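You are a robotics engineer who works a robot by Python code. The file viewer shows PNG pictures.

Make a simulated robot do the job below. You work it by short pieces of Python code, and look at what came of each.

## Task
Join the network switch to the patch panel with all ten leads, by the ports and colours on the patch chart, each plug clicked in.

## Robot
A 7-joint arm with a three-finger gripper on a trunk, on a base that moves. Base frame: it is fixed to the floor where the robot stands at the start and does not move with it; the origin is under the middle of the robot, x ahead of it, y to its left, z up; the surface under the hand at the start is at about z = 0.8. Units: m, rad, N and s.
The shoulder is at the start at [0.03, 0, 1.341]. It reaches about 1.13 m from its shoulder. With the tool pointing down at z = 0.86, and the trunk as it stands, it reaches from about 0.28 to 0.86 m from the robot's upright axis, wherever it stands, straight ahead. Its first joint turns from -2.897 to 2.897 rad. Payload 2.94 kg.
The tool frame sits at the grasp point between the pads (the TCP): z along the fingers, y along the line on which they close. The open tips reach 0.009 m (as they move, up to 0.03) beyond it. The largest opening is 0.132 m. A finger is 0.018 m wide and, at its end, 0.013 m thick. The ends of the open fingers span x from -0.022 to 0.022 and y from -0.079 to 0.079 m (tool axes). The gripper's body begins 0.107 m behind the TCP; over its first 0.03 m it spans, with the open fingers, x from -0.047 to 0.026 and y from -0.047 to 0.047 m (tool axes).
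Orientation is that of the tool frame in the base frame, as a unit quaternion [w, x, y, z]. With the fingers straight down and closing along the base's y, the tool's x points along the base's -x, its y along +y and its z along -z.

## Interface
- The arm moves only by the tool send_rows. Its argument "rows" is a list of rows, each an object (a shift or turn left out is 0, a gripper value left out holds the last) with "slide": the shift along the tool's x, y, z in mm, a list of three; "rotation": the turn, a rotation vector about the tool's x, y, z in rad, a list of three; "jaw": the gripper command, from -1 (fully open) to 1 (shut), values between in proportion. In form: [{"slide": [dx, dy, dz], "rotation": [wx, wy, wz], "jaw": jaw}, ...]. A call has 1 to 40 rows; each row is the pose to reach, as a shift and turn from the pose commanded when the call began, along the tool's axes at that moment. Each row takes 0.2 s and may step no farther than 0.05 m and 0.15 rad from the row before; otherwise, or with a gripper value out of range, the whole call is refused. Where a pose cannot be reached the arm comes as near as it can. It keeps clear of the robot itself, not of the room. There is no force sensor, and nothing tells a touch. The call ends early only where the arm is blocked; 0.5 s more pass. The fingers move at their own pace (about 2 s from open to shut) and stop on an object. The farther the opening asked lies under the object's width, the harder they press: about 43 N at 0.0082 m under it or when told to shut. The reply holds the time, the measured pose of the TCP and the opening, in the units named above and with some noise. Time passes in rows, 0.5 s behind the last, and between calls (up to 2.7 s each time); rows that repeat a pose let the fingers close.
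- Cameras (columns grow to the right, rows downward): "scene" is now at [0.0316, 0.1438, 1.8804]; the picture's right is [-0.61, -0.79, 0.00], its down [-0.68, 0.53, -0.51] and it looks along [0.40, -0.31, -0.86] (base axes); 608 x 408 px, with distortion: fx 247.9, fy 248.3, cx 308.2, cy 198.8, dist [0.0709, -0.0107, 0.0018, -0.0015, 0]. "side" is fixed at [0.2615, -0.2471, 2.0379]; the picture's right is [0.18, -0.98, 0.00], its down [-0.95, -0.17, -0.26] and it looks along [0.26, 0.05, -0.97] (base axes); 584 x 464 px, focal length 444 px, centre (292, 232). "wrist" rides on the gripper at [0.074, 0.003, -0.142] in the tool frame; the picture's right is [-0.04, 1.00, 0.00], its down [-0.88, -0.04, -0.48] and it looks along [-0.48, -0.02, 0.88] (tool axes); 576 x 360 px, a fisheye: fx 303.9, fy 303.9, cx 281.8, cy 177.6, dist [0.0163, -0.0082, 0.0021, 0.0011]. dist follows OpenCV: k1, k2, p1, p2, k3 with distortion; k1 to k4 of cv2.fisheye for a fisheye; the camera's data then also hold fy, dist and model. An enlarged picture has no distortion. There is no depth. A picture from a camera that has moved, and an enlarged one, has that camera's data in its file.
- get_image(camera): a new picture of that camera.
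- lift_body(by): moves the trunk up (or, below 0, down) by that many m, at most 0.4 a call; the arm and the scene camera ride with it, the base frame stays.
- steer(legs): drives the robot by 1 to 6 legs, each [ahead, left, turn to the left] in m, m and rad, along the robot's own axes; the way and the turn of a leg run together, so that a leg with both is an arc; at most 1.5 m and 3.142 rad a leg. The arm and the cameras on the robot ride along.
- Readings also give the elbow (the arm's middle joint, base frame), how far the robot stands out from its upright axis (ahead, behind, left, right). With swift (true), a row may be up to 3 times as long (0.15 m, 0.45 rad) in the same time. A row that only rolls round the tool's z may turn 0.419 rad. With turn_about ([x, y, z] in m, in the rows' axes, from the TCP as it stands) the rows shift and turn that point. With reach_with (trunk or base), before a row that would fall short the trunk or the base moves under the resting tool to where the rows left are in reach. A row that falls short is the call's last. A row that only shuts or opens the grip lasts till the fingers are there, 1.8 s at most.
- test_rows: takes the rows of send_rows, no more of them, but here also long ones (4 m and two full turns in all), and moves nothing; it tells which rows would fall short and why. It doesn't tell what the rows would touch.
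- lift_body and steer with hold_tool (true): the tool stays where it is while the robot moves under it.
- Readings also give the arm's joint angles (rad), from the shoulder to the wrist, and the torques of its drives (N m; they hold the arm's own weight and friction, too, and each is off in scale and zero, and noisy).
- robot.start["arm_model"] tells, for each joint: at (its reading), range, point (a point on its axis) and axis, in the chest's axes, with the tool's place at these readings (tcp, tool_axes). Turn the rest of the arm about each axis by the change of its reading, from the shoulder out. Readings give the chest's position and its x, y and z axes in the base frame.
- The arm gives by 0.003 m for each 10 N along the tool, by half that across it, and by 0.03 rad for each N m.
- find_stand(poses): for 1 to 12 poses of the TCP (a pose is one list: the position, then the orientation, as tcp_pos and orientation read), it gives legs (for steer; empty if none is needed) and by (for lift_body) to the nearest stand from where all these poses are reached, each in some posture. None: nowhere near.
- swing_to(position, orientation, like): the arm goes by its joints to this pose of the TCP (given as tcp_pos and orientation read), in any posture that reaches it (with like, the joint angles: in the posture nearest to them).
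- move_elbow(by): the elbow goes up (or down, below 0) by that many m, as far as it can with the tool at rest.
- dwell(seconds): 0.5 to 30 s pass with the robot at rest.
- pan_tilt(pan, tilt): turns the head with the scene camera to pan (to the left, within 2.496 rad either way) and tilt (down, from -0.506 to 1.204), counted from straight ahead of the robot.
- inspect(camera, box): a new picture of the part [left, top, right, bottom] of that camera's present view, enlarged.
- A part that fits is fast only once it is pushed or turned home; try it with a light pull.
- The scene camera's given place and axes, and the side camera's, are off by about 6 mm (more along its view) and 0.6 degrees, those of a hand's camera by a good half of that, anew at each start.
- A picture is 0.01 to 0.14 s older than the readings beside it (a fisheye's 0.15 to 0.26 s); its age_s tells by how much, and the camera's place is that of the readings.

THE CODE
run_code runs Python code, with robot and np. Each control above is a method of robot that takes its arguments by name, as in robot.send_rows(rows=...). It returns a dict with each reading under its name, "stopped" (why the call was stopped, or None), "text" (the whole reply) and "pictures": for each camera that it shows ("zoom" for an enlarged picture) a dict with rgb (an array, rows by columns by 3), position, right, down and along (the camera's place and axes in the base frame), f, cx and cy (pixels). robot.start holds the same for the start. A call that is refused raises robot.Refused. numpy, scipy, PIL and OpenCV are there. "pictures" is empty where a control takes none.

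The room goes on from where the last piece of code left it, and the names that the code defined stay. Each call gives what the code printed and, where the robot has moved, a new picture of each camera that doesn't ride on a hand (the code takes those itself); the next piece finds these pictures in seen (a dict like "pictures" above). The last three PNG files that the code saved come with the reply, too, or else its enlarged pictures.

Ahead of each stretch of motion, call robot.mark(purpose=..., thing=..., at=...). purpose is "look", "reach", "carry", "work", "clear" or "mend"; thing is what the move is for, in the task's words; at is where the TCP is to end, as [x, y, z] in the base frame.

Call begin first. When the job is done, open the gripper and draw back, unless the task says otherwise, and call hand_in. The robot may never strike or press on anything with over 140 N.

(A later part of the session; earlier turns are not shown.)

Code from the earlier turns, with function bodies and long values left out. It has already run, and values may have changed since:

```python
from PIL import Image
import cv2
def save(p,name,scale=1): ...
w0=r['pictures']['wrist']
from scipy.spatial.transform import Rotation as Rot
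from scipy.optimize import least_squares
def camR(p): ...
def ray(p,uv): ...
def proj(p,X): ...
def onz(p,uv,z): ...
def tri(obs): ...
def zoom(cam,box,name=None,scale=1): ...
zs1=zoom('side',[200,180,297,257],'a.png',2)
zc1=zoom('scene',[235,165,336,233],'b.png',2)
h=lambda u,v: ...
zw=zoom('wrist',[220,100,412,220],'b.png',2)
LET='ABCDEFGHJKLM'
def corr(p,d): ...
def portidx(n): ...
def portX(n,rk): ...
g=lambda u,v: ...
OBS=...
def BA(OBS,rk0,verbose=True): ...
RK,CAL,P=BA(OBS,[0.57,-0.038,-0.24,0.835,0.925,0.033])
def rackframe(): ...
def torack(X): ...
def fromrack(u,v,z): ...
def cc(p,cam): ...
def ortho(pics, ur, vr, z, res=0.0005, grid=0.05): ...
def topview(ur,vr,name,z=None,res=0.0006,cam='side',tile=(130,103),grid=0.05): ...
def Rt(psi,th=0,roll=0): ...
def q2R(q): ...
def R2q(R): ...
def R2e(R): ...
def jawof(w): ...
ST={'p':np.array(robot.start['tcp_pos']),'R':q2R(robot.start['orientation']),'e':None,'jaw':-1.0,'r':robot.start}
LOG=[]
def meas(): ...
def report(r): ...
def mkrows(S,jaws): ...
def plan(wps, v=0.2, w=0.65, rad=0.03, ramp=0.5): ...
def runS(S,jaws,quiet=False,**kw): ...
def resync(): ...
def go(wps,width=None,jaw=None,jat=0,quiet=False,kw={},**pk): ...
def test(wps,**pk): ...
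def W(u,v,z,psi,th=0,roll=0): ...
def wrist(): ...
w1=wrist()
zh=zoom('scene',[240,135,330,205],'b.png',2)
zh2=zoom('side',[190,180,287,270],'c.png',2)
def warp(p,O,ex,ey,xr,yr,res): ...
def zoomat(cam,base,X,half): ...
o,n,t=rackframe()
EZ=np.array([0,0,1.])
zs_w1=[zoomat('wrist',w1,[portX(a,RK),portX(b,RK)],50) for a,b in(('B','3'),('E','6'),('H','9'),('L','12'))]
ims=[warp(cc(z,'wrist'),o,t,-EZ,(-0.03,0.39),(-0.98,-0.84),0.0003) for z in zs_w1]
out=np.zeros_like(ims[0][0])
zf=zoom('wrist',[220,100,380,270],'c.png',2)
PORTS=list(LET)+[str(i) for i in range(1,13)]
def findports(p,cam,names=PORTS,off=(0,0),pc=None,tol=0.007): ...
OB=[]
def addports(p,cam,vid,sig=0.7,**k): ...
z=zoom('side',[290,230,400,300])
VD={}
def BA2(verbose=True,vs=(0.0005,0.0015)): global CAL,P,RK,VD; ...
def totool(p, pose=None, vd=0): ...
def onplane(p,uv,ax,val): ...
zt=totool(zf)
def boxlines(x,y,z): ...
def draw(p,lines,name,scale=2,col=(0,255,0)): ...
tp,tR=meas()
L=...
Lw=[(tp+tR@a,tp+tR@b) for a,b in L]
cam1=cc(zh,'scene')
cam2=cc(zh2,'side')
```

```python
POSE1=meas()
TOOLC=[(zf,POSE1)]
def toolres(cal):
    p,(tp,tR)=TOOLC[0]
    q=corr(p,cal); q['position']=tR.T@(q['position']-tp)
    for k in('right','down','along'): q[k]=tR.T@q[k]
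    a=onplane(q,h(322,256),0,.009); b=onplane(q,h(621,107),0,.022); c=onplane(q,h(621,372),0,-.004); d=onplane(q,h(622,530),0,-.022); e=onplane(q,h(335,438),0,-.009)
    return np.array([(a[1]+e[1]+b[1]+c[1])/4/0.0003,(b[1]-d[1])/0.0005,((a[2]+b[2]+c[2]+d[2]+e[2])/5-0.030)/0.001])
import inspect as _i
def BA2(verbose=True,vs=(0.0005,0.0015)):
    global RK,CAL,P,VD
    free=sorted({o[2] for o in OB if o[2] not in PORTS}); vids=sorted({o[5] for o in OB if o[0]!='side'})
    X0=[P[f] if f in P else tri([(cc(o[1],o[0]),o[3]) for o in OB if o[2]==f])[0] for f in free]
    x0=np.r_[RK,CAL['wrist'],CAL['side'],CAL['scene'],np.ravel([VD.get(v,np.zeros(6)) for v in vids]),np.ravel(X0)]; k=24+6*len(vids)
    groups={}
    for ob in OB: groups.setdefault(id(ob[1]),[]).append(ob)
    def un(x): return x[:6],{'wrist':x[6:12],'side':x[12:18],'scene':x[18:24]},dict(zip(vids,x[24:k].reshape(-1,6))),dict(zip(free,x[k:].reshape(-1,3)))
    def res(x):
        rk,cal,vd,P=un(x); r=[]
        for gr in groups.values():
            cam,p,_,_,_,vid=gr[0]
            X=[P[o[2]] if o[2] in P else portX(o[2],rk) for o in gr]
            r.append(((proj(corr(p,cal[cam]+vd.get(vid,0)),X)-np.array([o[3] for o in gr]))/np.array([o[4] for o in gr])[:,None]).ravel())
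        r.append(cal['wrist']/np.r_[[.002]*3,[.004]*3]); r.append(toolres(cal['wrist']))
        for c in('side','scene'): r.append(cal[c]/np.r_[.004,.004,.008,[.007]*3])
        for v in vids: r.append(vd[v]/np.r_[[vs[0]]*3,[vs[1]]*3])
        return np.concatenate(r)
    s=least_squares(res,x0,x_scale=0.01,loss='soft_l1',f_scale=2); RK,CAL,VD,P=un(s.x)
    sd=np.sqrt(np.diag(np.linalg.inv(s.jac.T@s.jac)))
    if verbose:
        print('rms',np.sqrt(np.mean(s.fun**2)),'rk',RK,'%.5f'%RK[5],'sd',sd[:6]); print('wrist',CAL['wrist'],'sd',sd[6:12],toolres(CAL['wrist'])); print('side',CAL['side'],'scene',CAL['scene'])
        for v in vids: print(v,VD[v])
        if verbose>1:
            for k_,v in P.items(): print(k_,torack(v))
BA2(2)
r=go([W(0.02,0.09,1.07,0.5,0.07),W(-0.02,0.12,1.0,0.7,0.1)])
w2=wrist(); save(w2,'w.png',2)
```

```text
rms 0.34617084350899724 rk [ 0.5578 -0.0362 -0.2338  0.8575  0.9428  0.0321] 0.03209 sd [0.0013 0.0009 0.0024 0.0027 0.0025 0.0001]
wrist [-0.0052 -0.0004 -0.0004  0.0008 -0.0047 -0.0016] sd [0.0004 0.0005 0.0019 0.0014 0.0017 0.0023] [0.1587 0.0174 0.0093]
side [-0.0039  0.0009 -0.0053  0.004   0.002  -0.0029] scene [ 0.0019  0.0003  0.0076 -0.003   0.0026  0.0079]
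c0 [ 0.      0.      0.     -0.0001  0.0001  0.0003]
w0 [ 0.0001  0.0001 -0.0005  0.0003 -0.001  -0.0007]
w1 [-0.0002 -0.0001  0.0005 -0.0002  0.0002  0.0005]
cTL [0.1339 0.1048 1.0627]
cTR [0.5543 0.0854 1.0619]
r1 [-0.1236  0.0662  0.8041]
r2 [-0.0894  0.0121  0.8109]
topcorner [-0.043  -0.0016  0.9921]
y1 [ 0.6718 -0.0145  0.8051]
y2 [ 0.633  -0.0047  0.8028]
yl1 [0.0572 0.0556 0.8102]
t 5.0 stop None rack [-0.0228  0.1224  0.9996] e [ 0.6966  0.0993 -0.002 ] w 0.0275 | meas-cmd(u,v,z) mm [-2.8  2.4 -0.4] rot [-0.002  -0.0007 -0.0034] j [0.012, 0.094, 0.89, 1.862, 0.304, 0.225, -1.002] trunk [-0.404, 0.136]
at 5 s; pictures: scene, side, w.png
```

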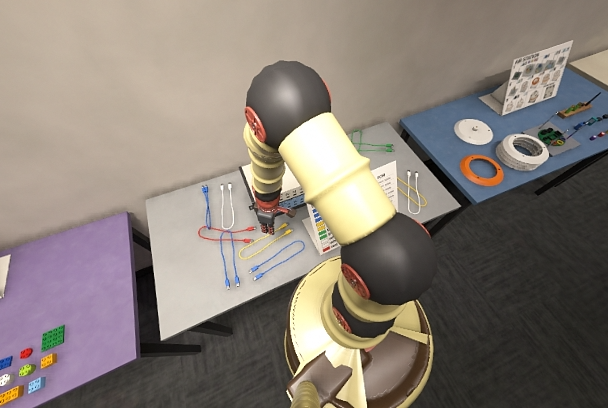

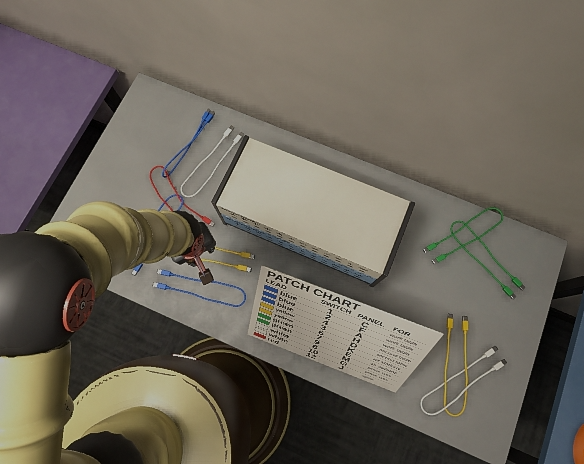

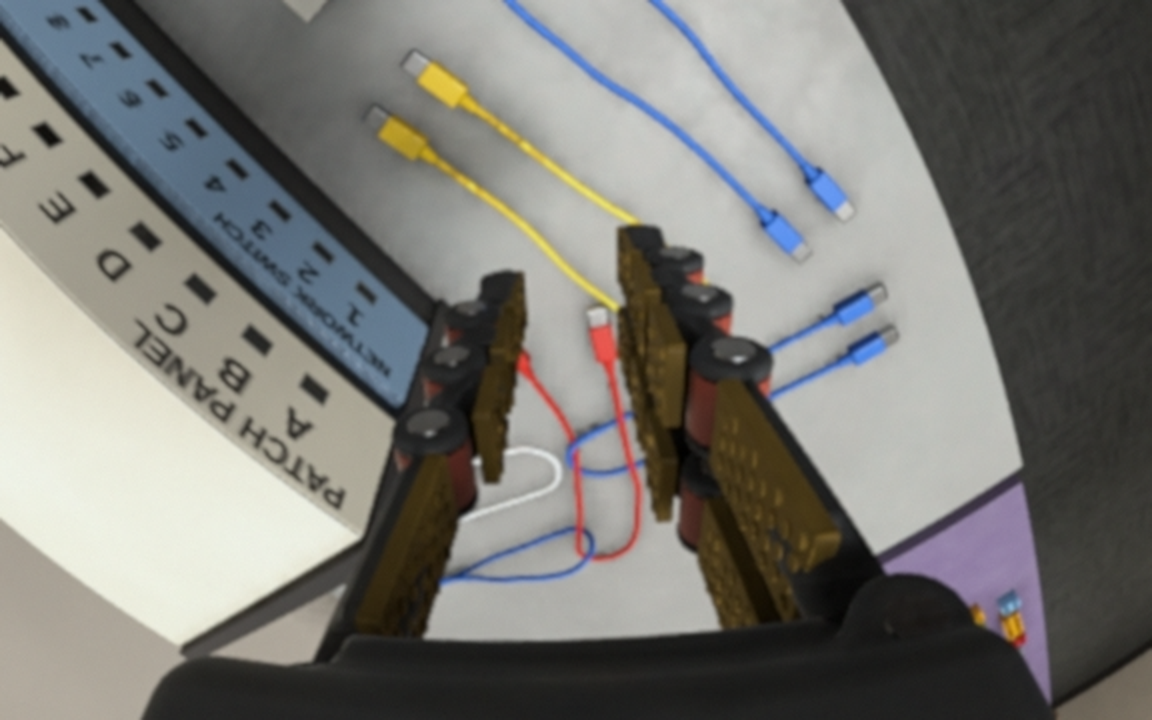

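```python
zs_w2=[zoomat('wrist',w2,[portX(a,RK),portX(b,RK)],60) for a,b in(('B','2'),('E','5'))]
for z in zs_w2: print(addports(z,'wrist','w2'))
BA2()
zb=zoomat('wrist',w2,[fromrack(-0.14,0.21,0.805)],40); save(zb,'a.png',2)
zy=zoomat('wrist',w2,[fromrack(0.05,0.075,0.805)],40); save(zy,'b.png',2)
z=zoom('scene',[250,220,470,408],'c.png',2)
for uv in [(200,420),(170,368),(218,450)]:
    for zz in(1.16,1.0): X=onz(cc(seen['side'],'side'),uv,zz); print(uv,zz,X,np.hypot(*X[:2]))
```

```text
['A', 'B', '1', '2', '3']
['D', 'E', 'F', '4', '5', '6', '7', '8']
rms 0.446903796157115 rk [ 0.5596 -0.0348 -0.2329  0.8522  0.9382  0.0323] 0.03231 sd [0.0011 0.0008 0.0021 0.0024 0.0022 0.0001]
wrist [-0.0048 -0.0002  0.0011 -0.0007 -0.0026 -0.0009] sd [0.0004 0.0005 0.0018 0.0012 0.0016 0.002 ] [ 0.0701 -0.0975 -0.1357]
side [-0.0038  0.     -0.0082  0.0042  0.0022 -0.0022] scene [ 0.0016  0.0007  0.0046 -0.0021  0.0032  0.0089]
c0 [ 0.      0.      0.     -0.0001  0.0001  0.0003]
w0 [-0.0001  0.0001 -0.0004  0.0005 -0.0009 -0.0005]
w1 [-0.0002 -0.0005  0.0018  0.0007 -0.0024  0.0004]
w2 [ 0.0001  0.0005 -0.0005 -0.0012  0.0033 -0.0001]
(200, 420) 1.16 [ 0.1046 -0.0955  1.16  ] 0.1416179671168016
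(200, 420) 1.0 [ 0.0768 -0.0687  1.    ] 0.10300202267309914
(170, 368) 1.16 [ 0.1846 -0.0181  1.16  ] 0.18547330156977865
(170, 368) 1.0 [0.1712 0.0226 1.    ] 0.17268848121925867
(218, 450) 1.16 [ 0.0607 -0.1394  1.16  ] 0.15203642287954944
(218, 450) 1.0 [ 0.0249 -0.1205  1.    ] 0.12309400241795351
at 5 s; pictures: a.png, b.png, c.png
```

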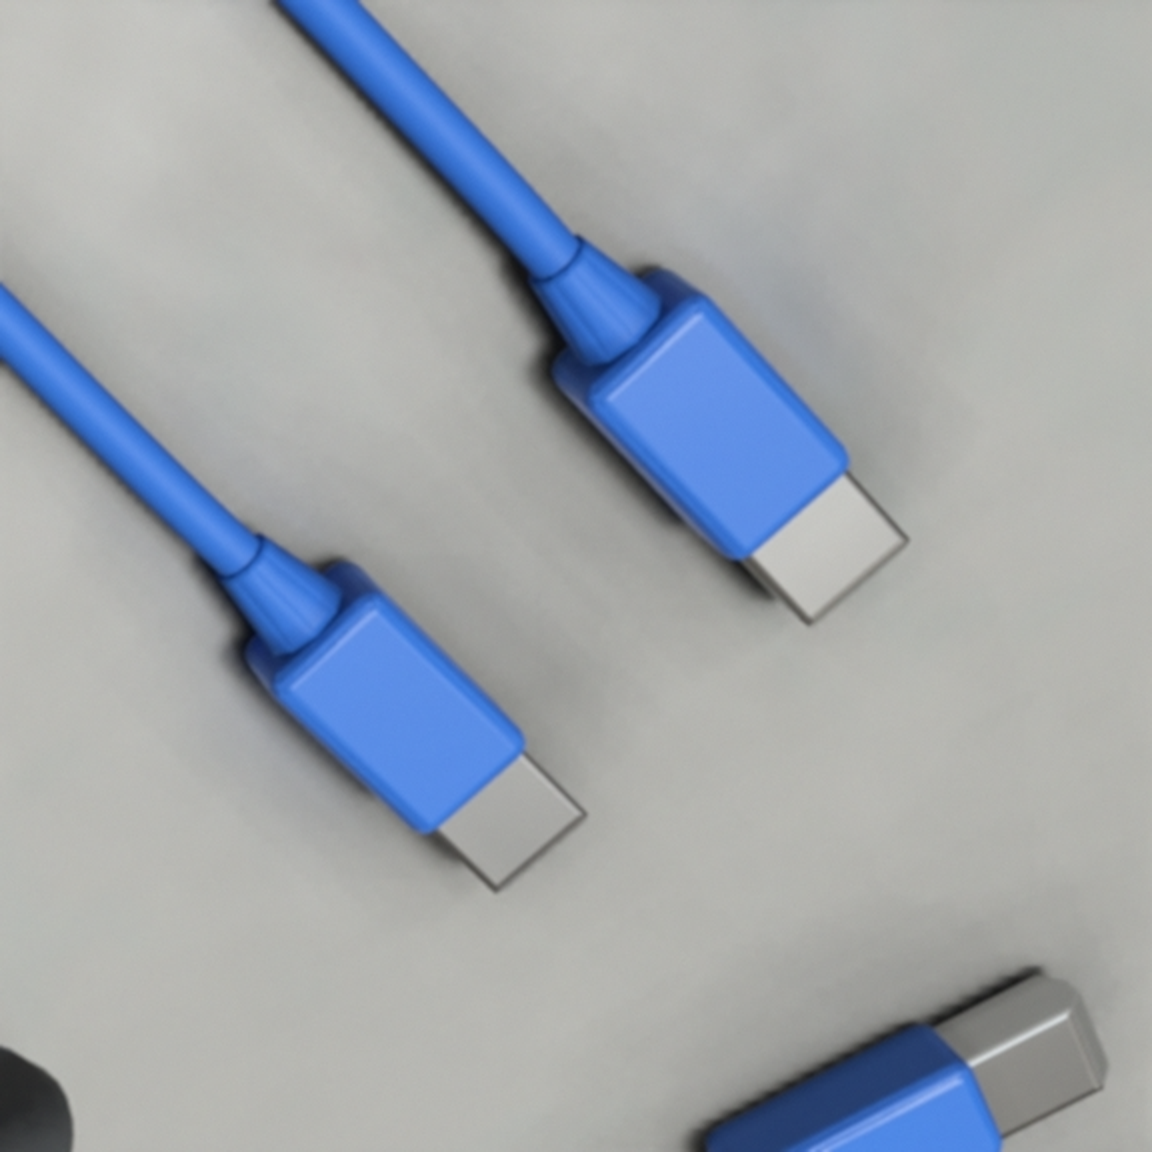

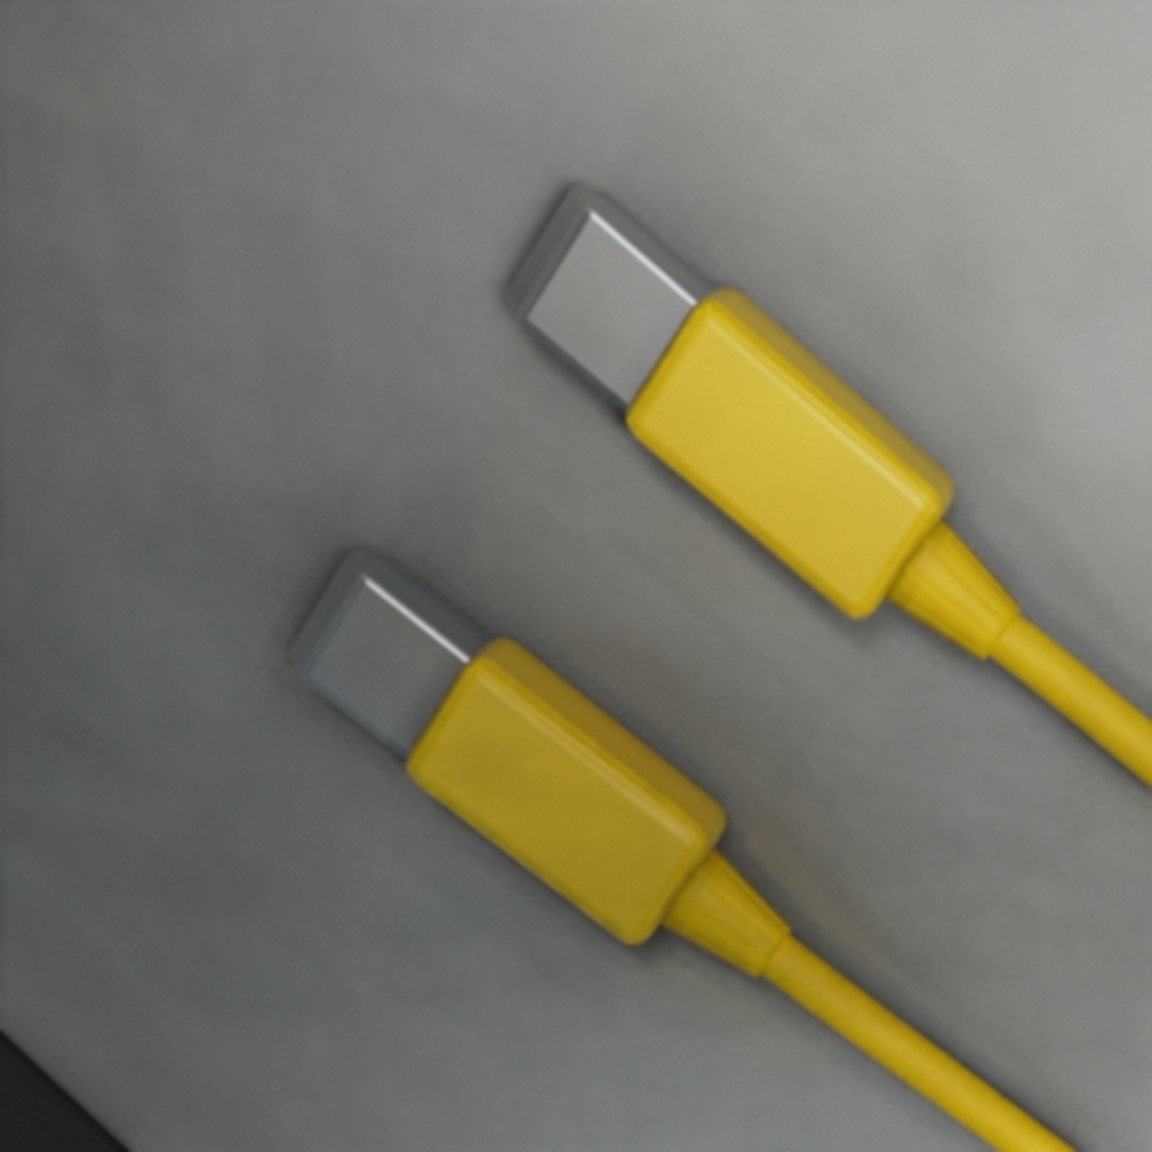

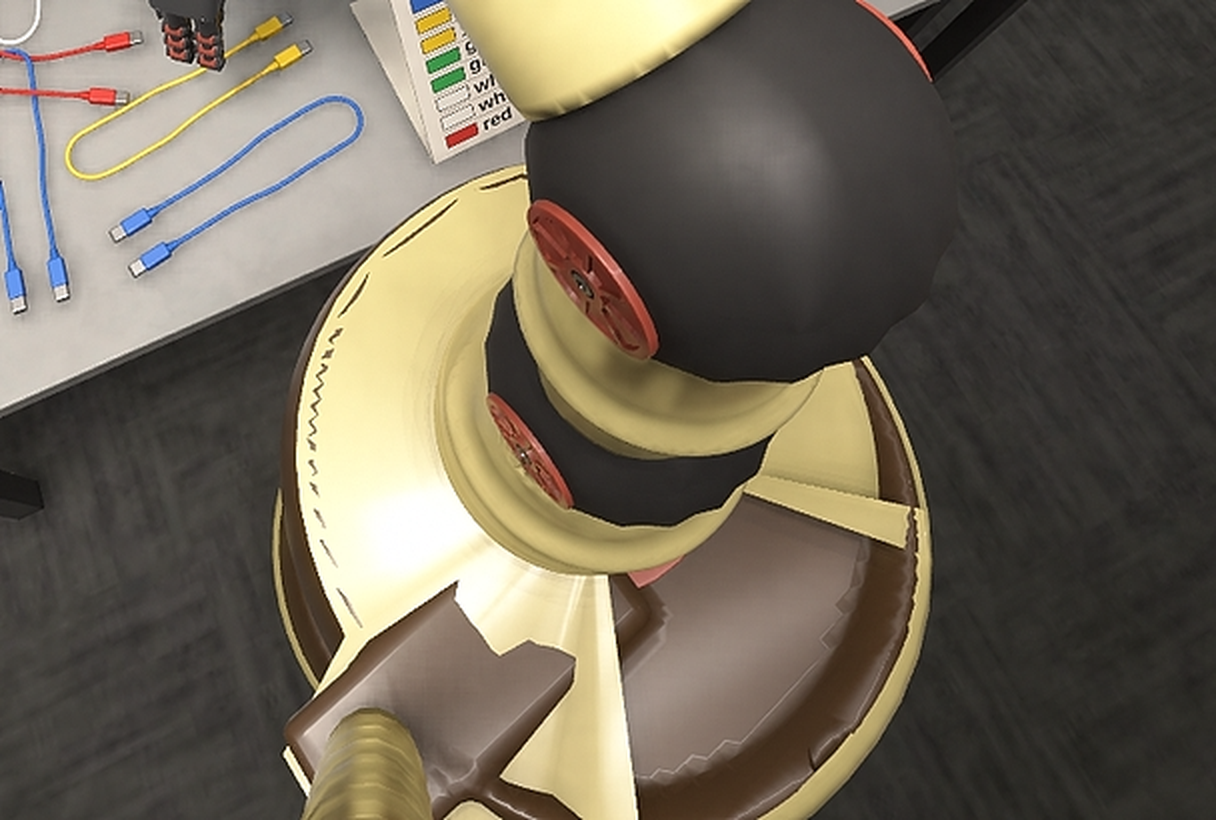

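```python
robot.mark(purpose='reach',thing='blue lead',at=[float(x) for x in fromrack(-0.13,0.192,0.83)])
r=robot.lift_body(by=-0.25,hold_tool=True); ST['r']=r; report(r); print(r['text'])
w3=wrist()
zs_w3=[zoomat('wrist',w3,[portX(a,RK),portX(b,RK)],60) for a,b in(('B','2'),('E','5'))]
for z in zs_w3: print(addports(z,'wrist','w3'))
BA2()
print(w2['position'],w3['position'],w2['along'],w3['along'])
zb3=zoomat('wrist',w3,[fromrack(-0.14,0.21,0.805)],40); save(zb3,'a.png',1)
```

```text
t 8.3 stop None rack [-0.0208  0.1222  1.0003] e [ 0.6967  0.1    -0.0001] w 0.0275 | meas-cmd(u,v,z) mm [-2.5  0.8  0.3] rot [-0.0001 -0.0001 -0.0033] j [0.012, -0.017, 0.878, 1.885, 0.215, 0.323, -0.911] trunk [-0.362, 0.178]
t: 8.3
tcp_pos: [0.4455, 0.0136, 1.0003]
orientation: [0.047, -0.341, 0.939, 0.017]
grip_width: 0.0275
joint angles: [0.012, -0.017, 0.878, 1.885, 0.215, 0.323, -0.911]
joint torques: [-0.25, -12.08, -25.43, -8.08, 0.15, -0.12, -0.19]
elbow: [0.2229, -0.0004, 1.6366]
out of reach, approached as far as the arm can: row 1
trunk travel left (down, up): [-0.362, 0.178]
robot x, y, heading: [-0.003, 0.0022, -0.001]
stands out: [0.486, 0.27, 0.271, 0.27]
chest position: [0.004, 0.0011, 1.2974]
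chest axes: [[1.0, 0.0, -0.0035], [0.0, 1.0, -0.0009], [0.0035, 0.0009, 1.0]]
head pan, tilt: [-0.658, 1.033]
['A', 'B', 'C', '1', '2', '3']
['D', 'E', 'F', '4', '5', '6', '7', '8']
rms 0.46819098630676975 rk [ 0.5597 -0.0354 -0.2342  0.8534  0.9391  0.0322] 0.03224 sd [0.001  0.0007 0.002  0.0022 0.002  0.0001]
wrist [-0.0048 -0.0003  0.0011  0.0001 -0.0025 -0.0023] sd [0.0004 0.0005 0.0018 0.001  0.0015 0.0019] [ 0.1849  0.0014 -0.2265]
side [-0.0039  0.0002 -0.0066  0.0039  0.0018 -0.0034] scene [ 0.0013  0.0006  0.0063 -0.0026  0.0029  0.0077]
c0 [ 0.      0.      0.     -0.0001  0.0001  0.0003]
w0 [-0.      0.0001 -0.0004  0.0005 -0.0011 -0.0004]
w1 [-0.0004 -0.0002  0.0017  0.0004 -0.0015  0.0009]
w2 [-0.0002  0.0009 -0.0007 -0.0013  0.0052  0.0006]
w3 [ 0.0007 -0.0005  0.0001  0.0006 -0.0009 -0.0016]
[ 0.3747 -0.039   1.1333] [ 0.3763 -0.0393  1.1349] [ 0.4415  0.3456 -0.8281] [ 0.4415  0.347  -0.8274]
at 8 s; pictures: scene, side, a.png
```

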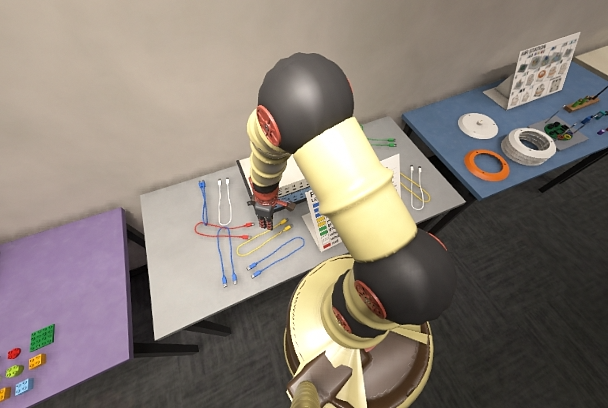

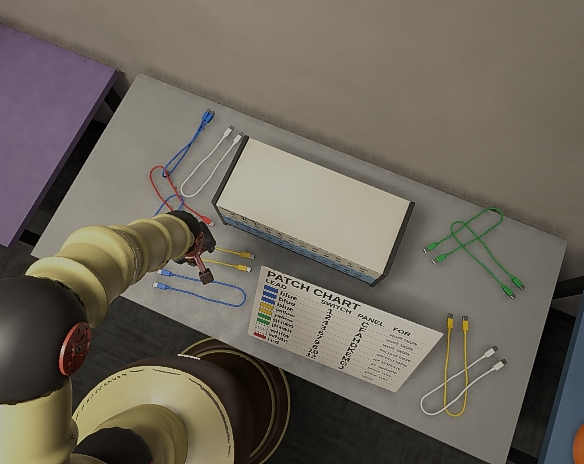

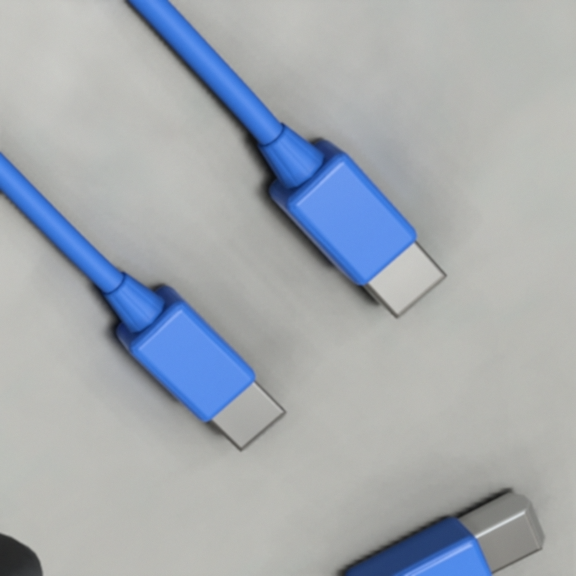

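```python
r=robot.lift_body(by=-0.2,hold_tool=True); ST['r']=r; report(r); print(r['text'])
```

```text
t 13.4 stop None rack [-0.0213  0.1233  1.004 ] e [ 0.6967  0.1    -0.0001] w 0.0275 | meas-cmd(u,v,z) mm [-2.6  1.6  4. ] rot [-0.0001 -0.0001 -0.0033] j [0.012, -0.23, 0.819, 1.901, 0.126, 0.578, -0.812] trunk [-0.258, 0.282]
t: 13.4
tcp_pos: [0.4447, 0.0139, 1.004]
orientation: [0.047, -0.341, 0.939, 0.017]
grip_width: 0.0275
joint angles: [0.012, -0.23, 0.819, 1.901, 0.126, 0.578, -0.812]
joint torques: [-0.58, -9.43, -26.36, -12.05, 0.15, -0.03, -0.22]
elbow: [0.1395, -0.0005, 1.574]
out of reach, approached as far as the arm can: row 1
trunk travel left (down, up): [-0.258, 0.282]
robot x, y, heading: [-0.003, 0.0022, -0.001]
stands out: [0.487, 0.27, 0.27, 0.27]
chest position: [0.003, 0.0018, 1.1946]
chest axes: [[1.0, 0.0, -0.0029], [0.0, 1.0, -0.0009], [0.0029, 0.0009, 1.0]]
head pan, tilt: [-0.658, 1.033]
at 13 s; pictures: scene, side
```

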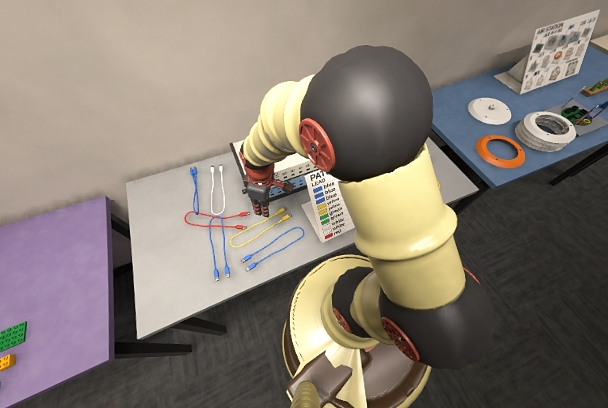

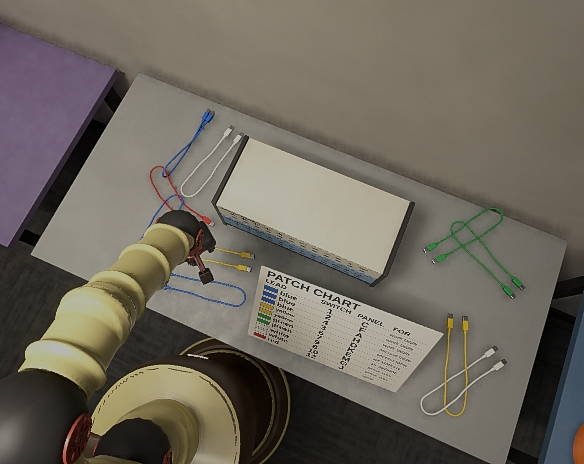

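```python
w4=wrist(); 
for a,b in(('B','2'),('E','5')): print(addports(zoomat('wrist',w4,[portX(a,RK),portX(b,RK)],60),'wrist','w4'))
r=robot.lift_body(by=-0.08); ST['r']=r; print(r['text']); resync()
w5=wrist()
for a,b in(('B','2'),('E','5')): print(addports(zoomat('wrist',w5,[portX(a,RK),portX(b,RK)],70),'wrist','w5'))
BA2()
save(w5,'w.png',2)
```

```text
['A', 'B', 'C']
[]
t: 15.0
tcp_pos: [0.4457, 0.0139, 0.9244]
orientation: [0.047, -0.341, 0.939, 0.017]
grip_width: 0.0275
joint angles: [0.012, -0.232, 0.826, 1.895, 0.126, 0.578, -0.812]
joint torques: [-0.39, -9.35, -25.84, -12.0, 0.27, -0.23, -0.28]
elbow: [0.1376, 0.0009, 1.4969]
trunk travel left (down, up): [-0.178, 0.362]
robot x, y, heading: [-0.003, 0.0022, -0.001]
stands out: [0.487, 0.27, 0.27, 0.27]
chest position: [0.0025, 0.0009, 1.1147]
chest axes: [[1.0, 0.0, -0.0027], [0.0, 1.0, -0.0009], [0.0027, 0.0009, 1.0]]
head pan, tilt: [-0.658, 1.033]
['A', 'B', '1', '2', '3']
['D', '3', '4']
rms 0.5723261427189887 rk [ 0.5595 -0.0365 -0.2369  0.8562  0.9415  0.0321] 0.03209 sd [0.001  0.0007 0.002  0.002  0.0018 0.0001]
wrist [-0.0047 -0.0003  0.0004  0.0003 -0.0023 -0.005 ] sd [0.0004 0.0005 0.0017 0.001  0.0014 0.0019] [ 0.4295  0.277  -0.2408]
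side [-0.0043  0.0004 -0.004   0.0037  0.0012 -0.0059] scene [ 0.0009  0.0002  0.009  -0.0032  0.0022  0.0055]
c0 [ 0.      0.      0.     -0.0001  0.0001  0.0002]
w0 [ 0.0002  0.0001 -0.0003  0.0006 -0.0015 -0.0003]
w1 [-0.0008  0.0002  0.0016  0.0006 -0.0002  0.0015]
w2 [-0.0007  0.0017 -0.0009 -0.001   0.0078  0.0013]
w3 [ 0.      0.0002 -0.0003  0.001   0.001  -0.0006]
w4 [ 0.001  -0.0009 -0.     -0.0015 -0.0016 -0.001 ]
w5 [ 0.0005 -0.0007  0.0005  0.0003 -0.002  -0.0015]
at 15 s; pictures: scene, side, w.png
```

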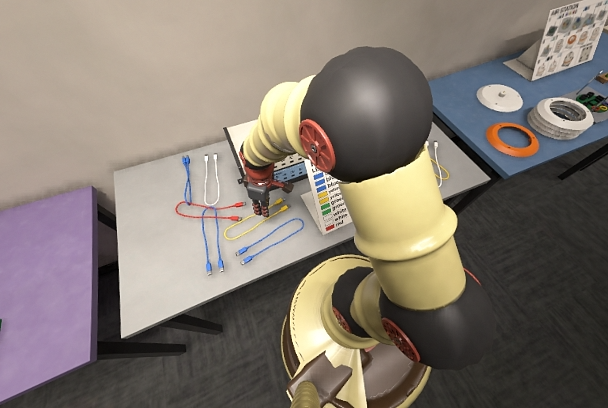

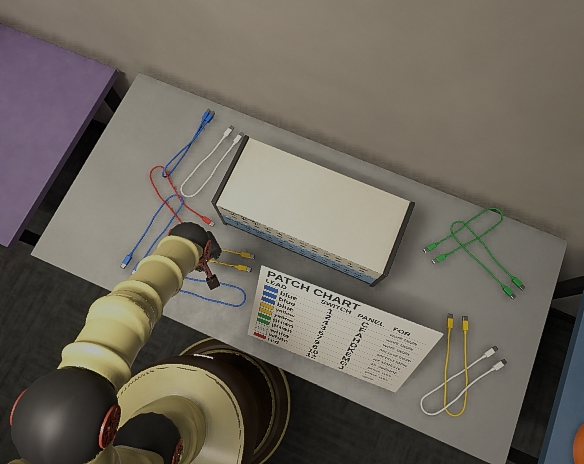

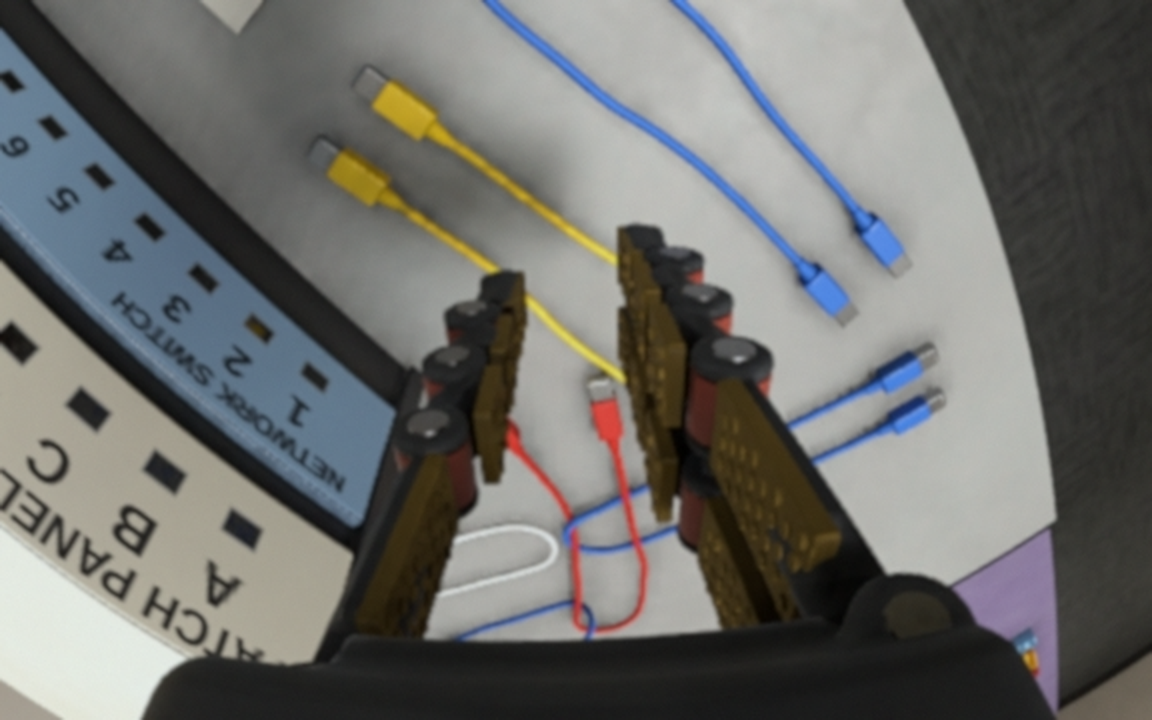

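```python
w5b=wrist()
print(w5['position'],w5b['position'],w5['along'],w5b['along'],w5['age_s'],w5b['age_s'])
def flow(a,b):
    ga=cv2.cvtColor(a['rgb'].astype(np.uint8),cv2.COLOR_RGB2GRAY).astype(np.float32); gb=cv2.cvtColor(b['rgb'].astype(np.uint8),cv2.COLOR_RGB2GRAY).astype(np.float32)
    for (x0,y0,x1,y1) in[(10,60,190,300),(380,20,500,240)]:
        print(cv2.phaseCorrelate(ga[y0:y1,x0:x1],gb[y0:y1,x0:x1],cv2.createHanningWindow((x1-x0,y1-y0),cv2.CV_32F)))
flow(w5,w5b); flow(w2,w3); flow(w3,w4)
zz=[zoomat('wrist',w5b,[portX(a,RK),portX(b,RK)],70) for a,b in(('B','2'),('E','5'))]
for z in zz:
    f=findports(z,'wrist'); print({k:np.round(v-proj(cc(z,'wrist'),portX(k,RK))[0],1) for k,v in f.items()},z['f'])
for vid in('w2','w3','w4','w5'):
    obs=[o for o in OB if o[5]==vid]; print(vid,obs[0][1]['position'],obs[0][1]['age_s'],[(o[2],np.round(o[3]-proj(cc(o[1],'wrist'),portX(o[2],RK))[0],1).tolist()) for o in obs])
```

```text
[ 0.3768 -0.039   1.0578] [ 0.3768 -0.039   1.0578] [ 0.4436  0.3447 -0.8272] [ 0.4436  0.3447 -0.8272] 0.234 0.234
((0.03399572629267311, 0.015641806288286375), 0.9463067757641828)
((-0.04538308031791871, 0.4911946397475191), 1.0693413636949327)
((-1.7995616830329482, -0.8883101263609348), 0.997938857961584)
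((-2.0009277716862712, -1.0101727935668379), 0.9856298291241681)
((0.5826340012023081, -0.659538048309841), 1.0441092610800708)
((-0.4223640175867871, -0.13382088121147717), 0.9852442508273654)
{'A': array([-4.9,  4.8]), 'B': array([-6. ,  5.4]), '1': array([-3.9,  2.6]), '2': array([-4.5,  2.5]), '3': array([-5.4,  2.7])} 808.3
{'D': array([-7.7,  4.1]), '3': array([-4.1,  1.8]), '4': array([-4.7,  1.8]), '5': array([-5.8,  1.8]), '6': array([-7.2,  1.7])} 601.0
w2 [ 0.3747 -0.039   1.1333] 0.229 [('A', [15.1, -7.8]), ('B', [17.2, -8.1]), ('1', [13.5, -4.3]), ('2', [14.5, -4.3]), ('3', [16.0, -3.8]), ('D', [13.8, -4.1]), ('E', [16.6, -3.2]), ('F', [20.3, -2.1]), ('4', [10.5, -1.9]), ('5', [12.1, -1.2]), ('6', [13.6, -0.3]), ('7', [16.0, 1.1]), ('8', [18.6, 2.6])]
w3 [ 0.3763 -0.0393  1.1349] 0.212 [('A', [1.8, -1.8]), ('B', [2.1, -1.3]), ('C', [2.2, -1.5]), ('1', [1.7, -1.5]), ('2', [1.5, -1.5]), ('3', [1.6, -1.3]), ('D', [1.8, -0.4]), ('E', [1.7, -0.3]), ('F', [2.6, 0.2]), ('4', [1.2, -0.5]), ('5', [1.3, -0.4]), ('6', [0.9, -0.3]), ('7', [1.2, 0.1]), ('8', [1.4, 0.4])]
w4 [ 0.3782 -0.0394  1.1371] 0.219 [('A', [-6.9, 6.1]), ('B', [-7.2, 6.7]), ('C', [-7.4, 7.7])]
w5 [ 0.3768 -0.039   1.0578] 0.234 [('A', [-5.2, 4.6]), ('B', [-6.2, 5.0]), ('1', [-4.1, 2.6]), ('2', [-5.0, 2.5]), ('3', [-5.8, 2.5]), ('D', [-8.0, 4.4]), ('3', [-4.0, 2.0]), ('4', [-4.6, 1.8])]
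at 15 s; pictures: 086_zoom.png, 087_zoom.png
```

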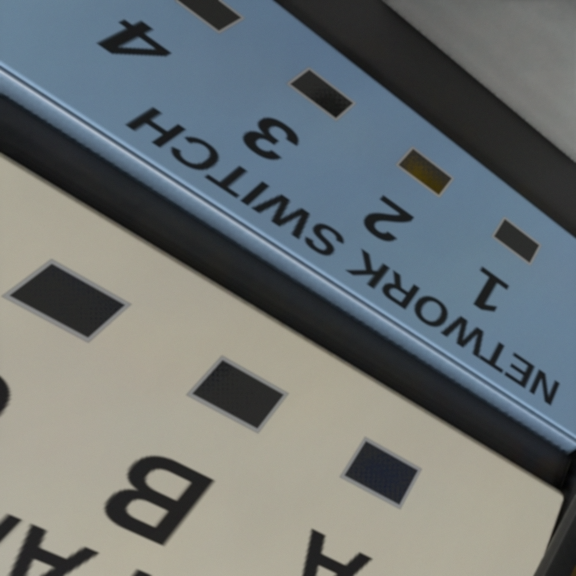

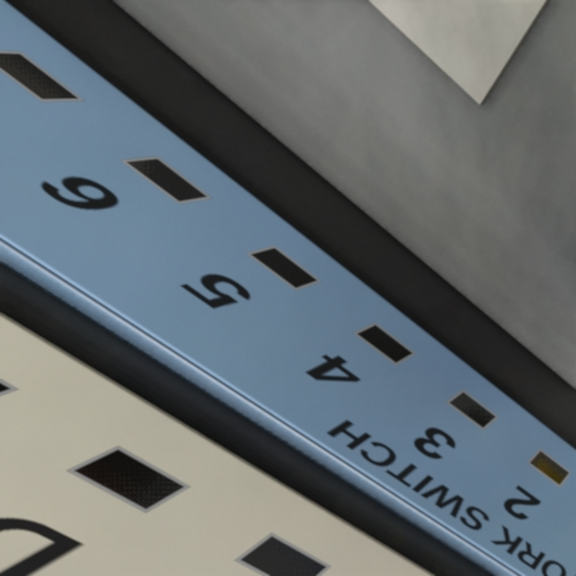

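```python
RD={'w0':(robot.start['tcp_pos'],robot.start['orientation']),'w1':(LOG[0][2]['tcp_pos'],LOG[0][2]['orientation']),'w2':(LOG[1][2]['tcp_pos'],LOG[1][2]['orientation']),
'w3':([0.4455,0.0136,1.0003],[0.047,-0.341,0.939,0.017]),'w4':([0.4447,0.0139,1.004],[0.047,-0.341,0.939,0.017]),'w5':([0.4457,0.0139,0.9244],[0.047,-0.341,0.939,0.017])}
ms=[];rs=[]
for k,p in zip(RD,[w0,w1,w2,w3,w4,w5]):
    tp=np.array(RD[k][0]); tR=q2R(RD[k][1]); m=tR.T@(p['position']-tp); Rm=camR(p)@tR; ms.append(m); rs.append(Rm)
    print(k,m,Rot.from_matrix(Rm).as_rotvec())
MP=np.mean(ms,0); MR=Rot.from_matrix(np.array(rs)).mean().as_matrix(); print(MP,MR)
def repose(p,tp,tR):
    q=dict(p); q['position']=np.array(tp)+tR@MP; q['right'],q['down'],q['along']=MR@tR.T; q['tp']=np.array(tp); q['tR']=tR; return q
new={}
for i,ob in enumerate(OB):
    if ob[0]=='wrist':
        if id(ob[1]) not in new: new[id(ob[1])]=(ob[1],repose(ob[1],RD[ob[5]][0],q2R(RD[ob[5]][1])))
        OB[i]=(ob[0],new[id(ob[1])][1])+ob[2:]
TOOLC[0]=(repose(zf,*POSE1),POSE1)
VD={}; BA2(vs=(0.001,0.001))
```

```text
w0 [ 0.0724  0.0041 -0.1407] [ 0.3804  0.4008 -1.5777]
w1 [ 0.073   0.0049 -0.1425] [ 0.3831  0.4    -1.5804]
w2 [ 0.0737  0.0033 -0.1417] [ 0.3859  0.3961 -1.5778]
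w3 [ 0.0732  0.0038 -0.1426] [ 0.3855  0.3971 -1.5763]
w4 [ 0.0715  0.0018 -0.1409] [ 0.3851  0.3986 -1.5777]
w5 [ 0.073   0.0036 -0.1414] [ 0.3832  0.3999 -1.5767]
[ 0.0728  0.0036 -0.1416] [[-0.043   0.9991 -0.0013]
 [-0.8785 -0.0384 -0.4762]
 [-0.4758 -0.0194  0.8793]]
rms 0.3899317960990841 rk [ 0.5589 -0.0357 -0.2353  0.8566  0.9418  0.0321] 0.03209 sd [0.0012 0.0008 0.0024 0.0022 0.0021 0.0001]
wrist [-0.0036 -0.0003  0.      0.0006 -0.0015 -0.0039] sd [0.0004 0.0004 0.0018 0.0008 0.0014 0.0021] [ 0.1698 -0.0547 -0.0984]
side [-0.0048  0.0007 -0.0044  0.0036  0.0015 -0.0044] scene [ 0.0011  0.0005  0.0083 -0.0031  0.0028  0.0069]
c0 [ 0.0001  0.      0.0001 -0.0001  0.0001  0.0001]
w0 [-0.0002 -0.0001  0.0001 -0.      0.      0.0004]
w1 [ 0.      0.0003  0.0007  0.0003 -0.0001 -0.0006]
w2 [-0.0016  0.001  -0.0017 -0.0018  0.0022  0.0007]
w3 [ 0.0004  0.0004 -0.0009  0.0008 -0.0009  0.    ]
w4 [ 0.0004 -0.0004  0.0008 -0.     -0.0002 -0.0002]
w5 [ 0.0006 -0.001   0.0008  0.0005 -0.0008 -0.0006]
at 15 s; pictures: none, as the robot has not moved
```

```python
OB[:]=[o for o in OB if o[5]!='w2']; BA2(False,vs=(0.0007,0.001))
def wrist():
    return repose(robot.get_image(camera='wrist')['pictures']['wrist'],*meas())
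def wz(X,half=30,base=None):
    base=wrist() if base is None else base
    return repose(zoomat('wrist',base,X,half),*meas())
_plan0=plan
def plan(wps,settle=True,**k):
    S=_plan0(wps,**k)
    if settle:
        prev=S[-2] if len(S)>1 else np.r_[ST['p'],ST['e']]
        S=np.vstack([S[:-1],S[-1]+(prev-S[-1])*0.15,S[-1]])
    return S
def worldyaw(du,dv):
    o,n,t=rackframe(); d=t*du-n*dv; return float(np.arctan2(d[1],d[0]))
psi=worldyaw(-0.985,0.15); print(psi)
o,n,t=rackframe()
zb5=wz([fromrack(-0.145,0.195,0.81)],30)
im,m=warp(cc(zb5,'wrist'),o+EZ*0.810,t,-n,(-0.18,-0.10),(0.165,0.225),0.0001); Image.fromarray(im).save('a.png')
r=go([W(-0.118,0.190,0.875,psi,0.10)])
w6=wrist(); save(w6,'w.png',1.5)
zb6=wz([fromrack(-0.145,0.195,0.81)],30,w6); 
im,m=warp(cc(zb6,'wrist'),o+EZ*0.810,t,-n,(-0.18,-0.10),(0.165,0.225),0.0001); Image.fromarray(im).save('b.png')
```

```text
1.486090277190319
t 17.4 stop None rack [-0.1172  0.191   0.8751] e [ 1.4843  0.102  -0.0013] w 0.0275 | meas-cmd(u,v,z) mm [0.8 1.  0.1] rot [ 0.0019 -0.0014 -0.0018] j [-0.25, -0.213, 0.92, 1.895, 0.204, 0.51, -1.412] trunk [-0.178, 0.362]
at 17 s; pictures: scene, side, a.png, w.png, b.png
```

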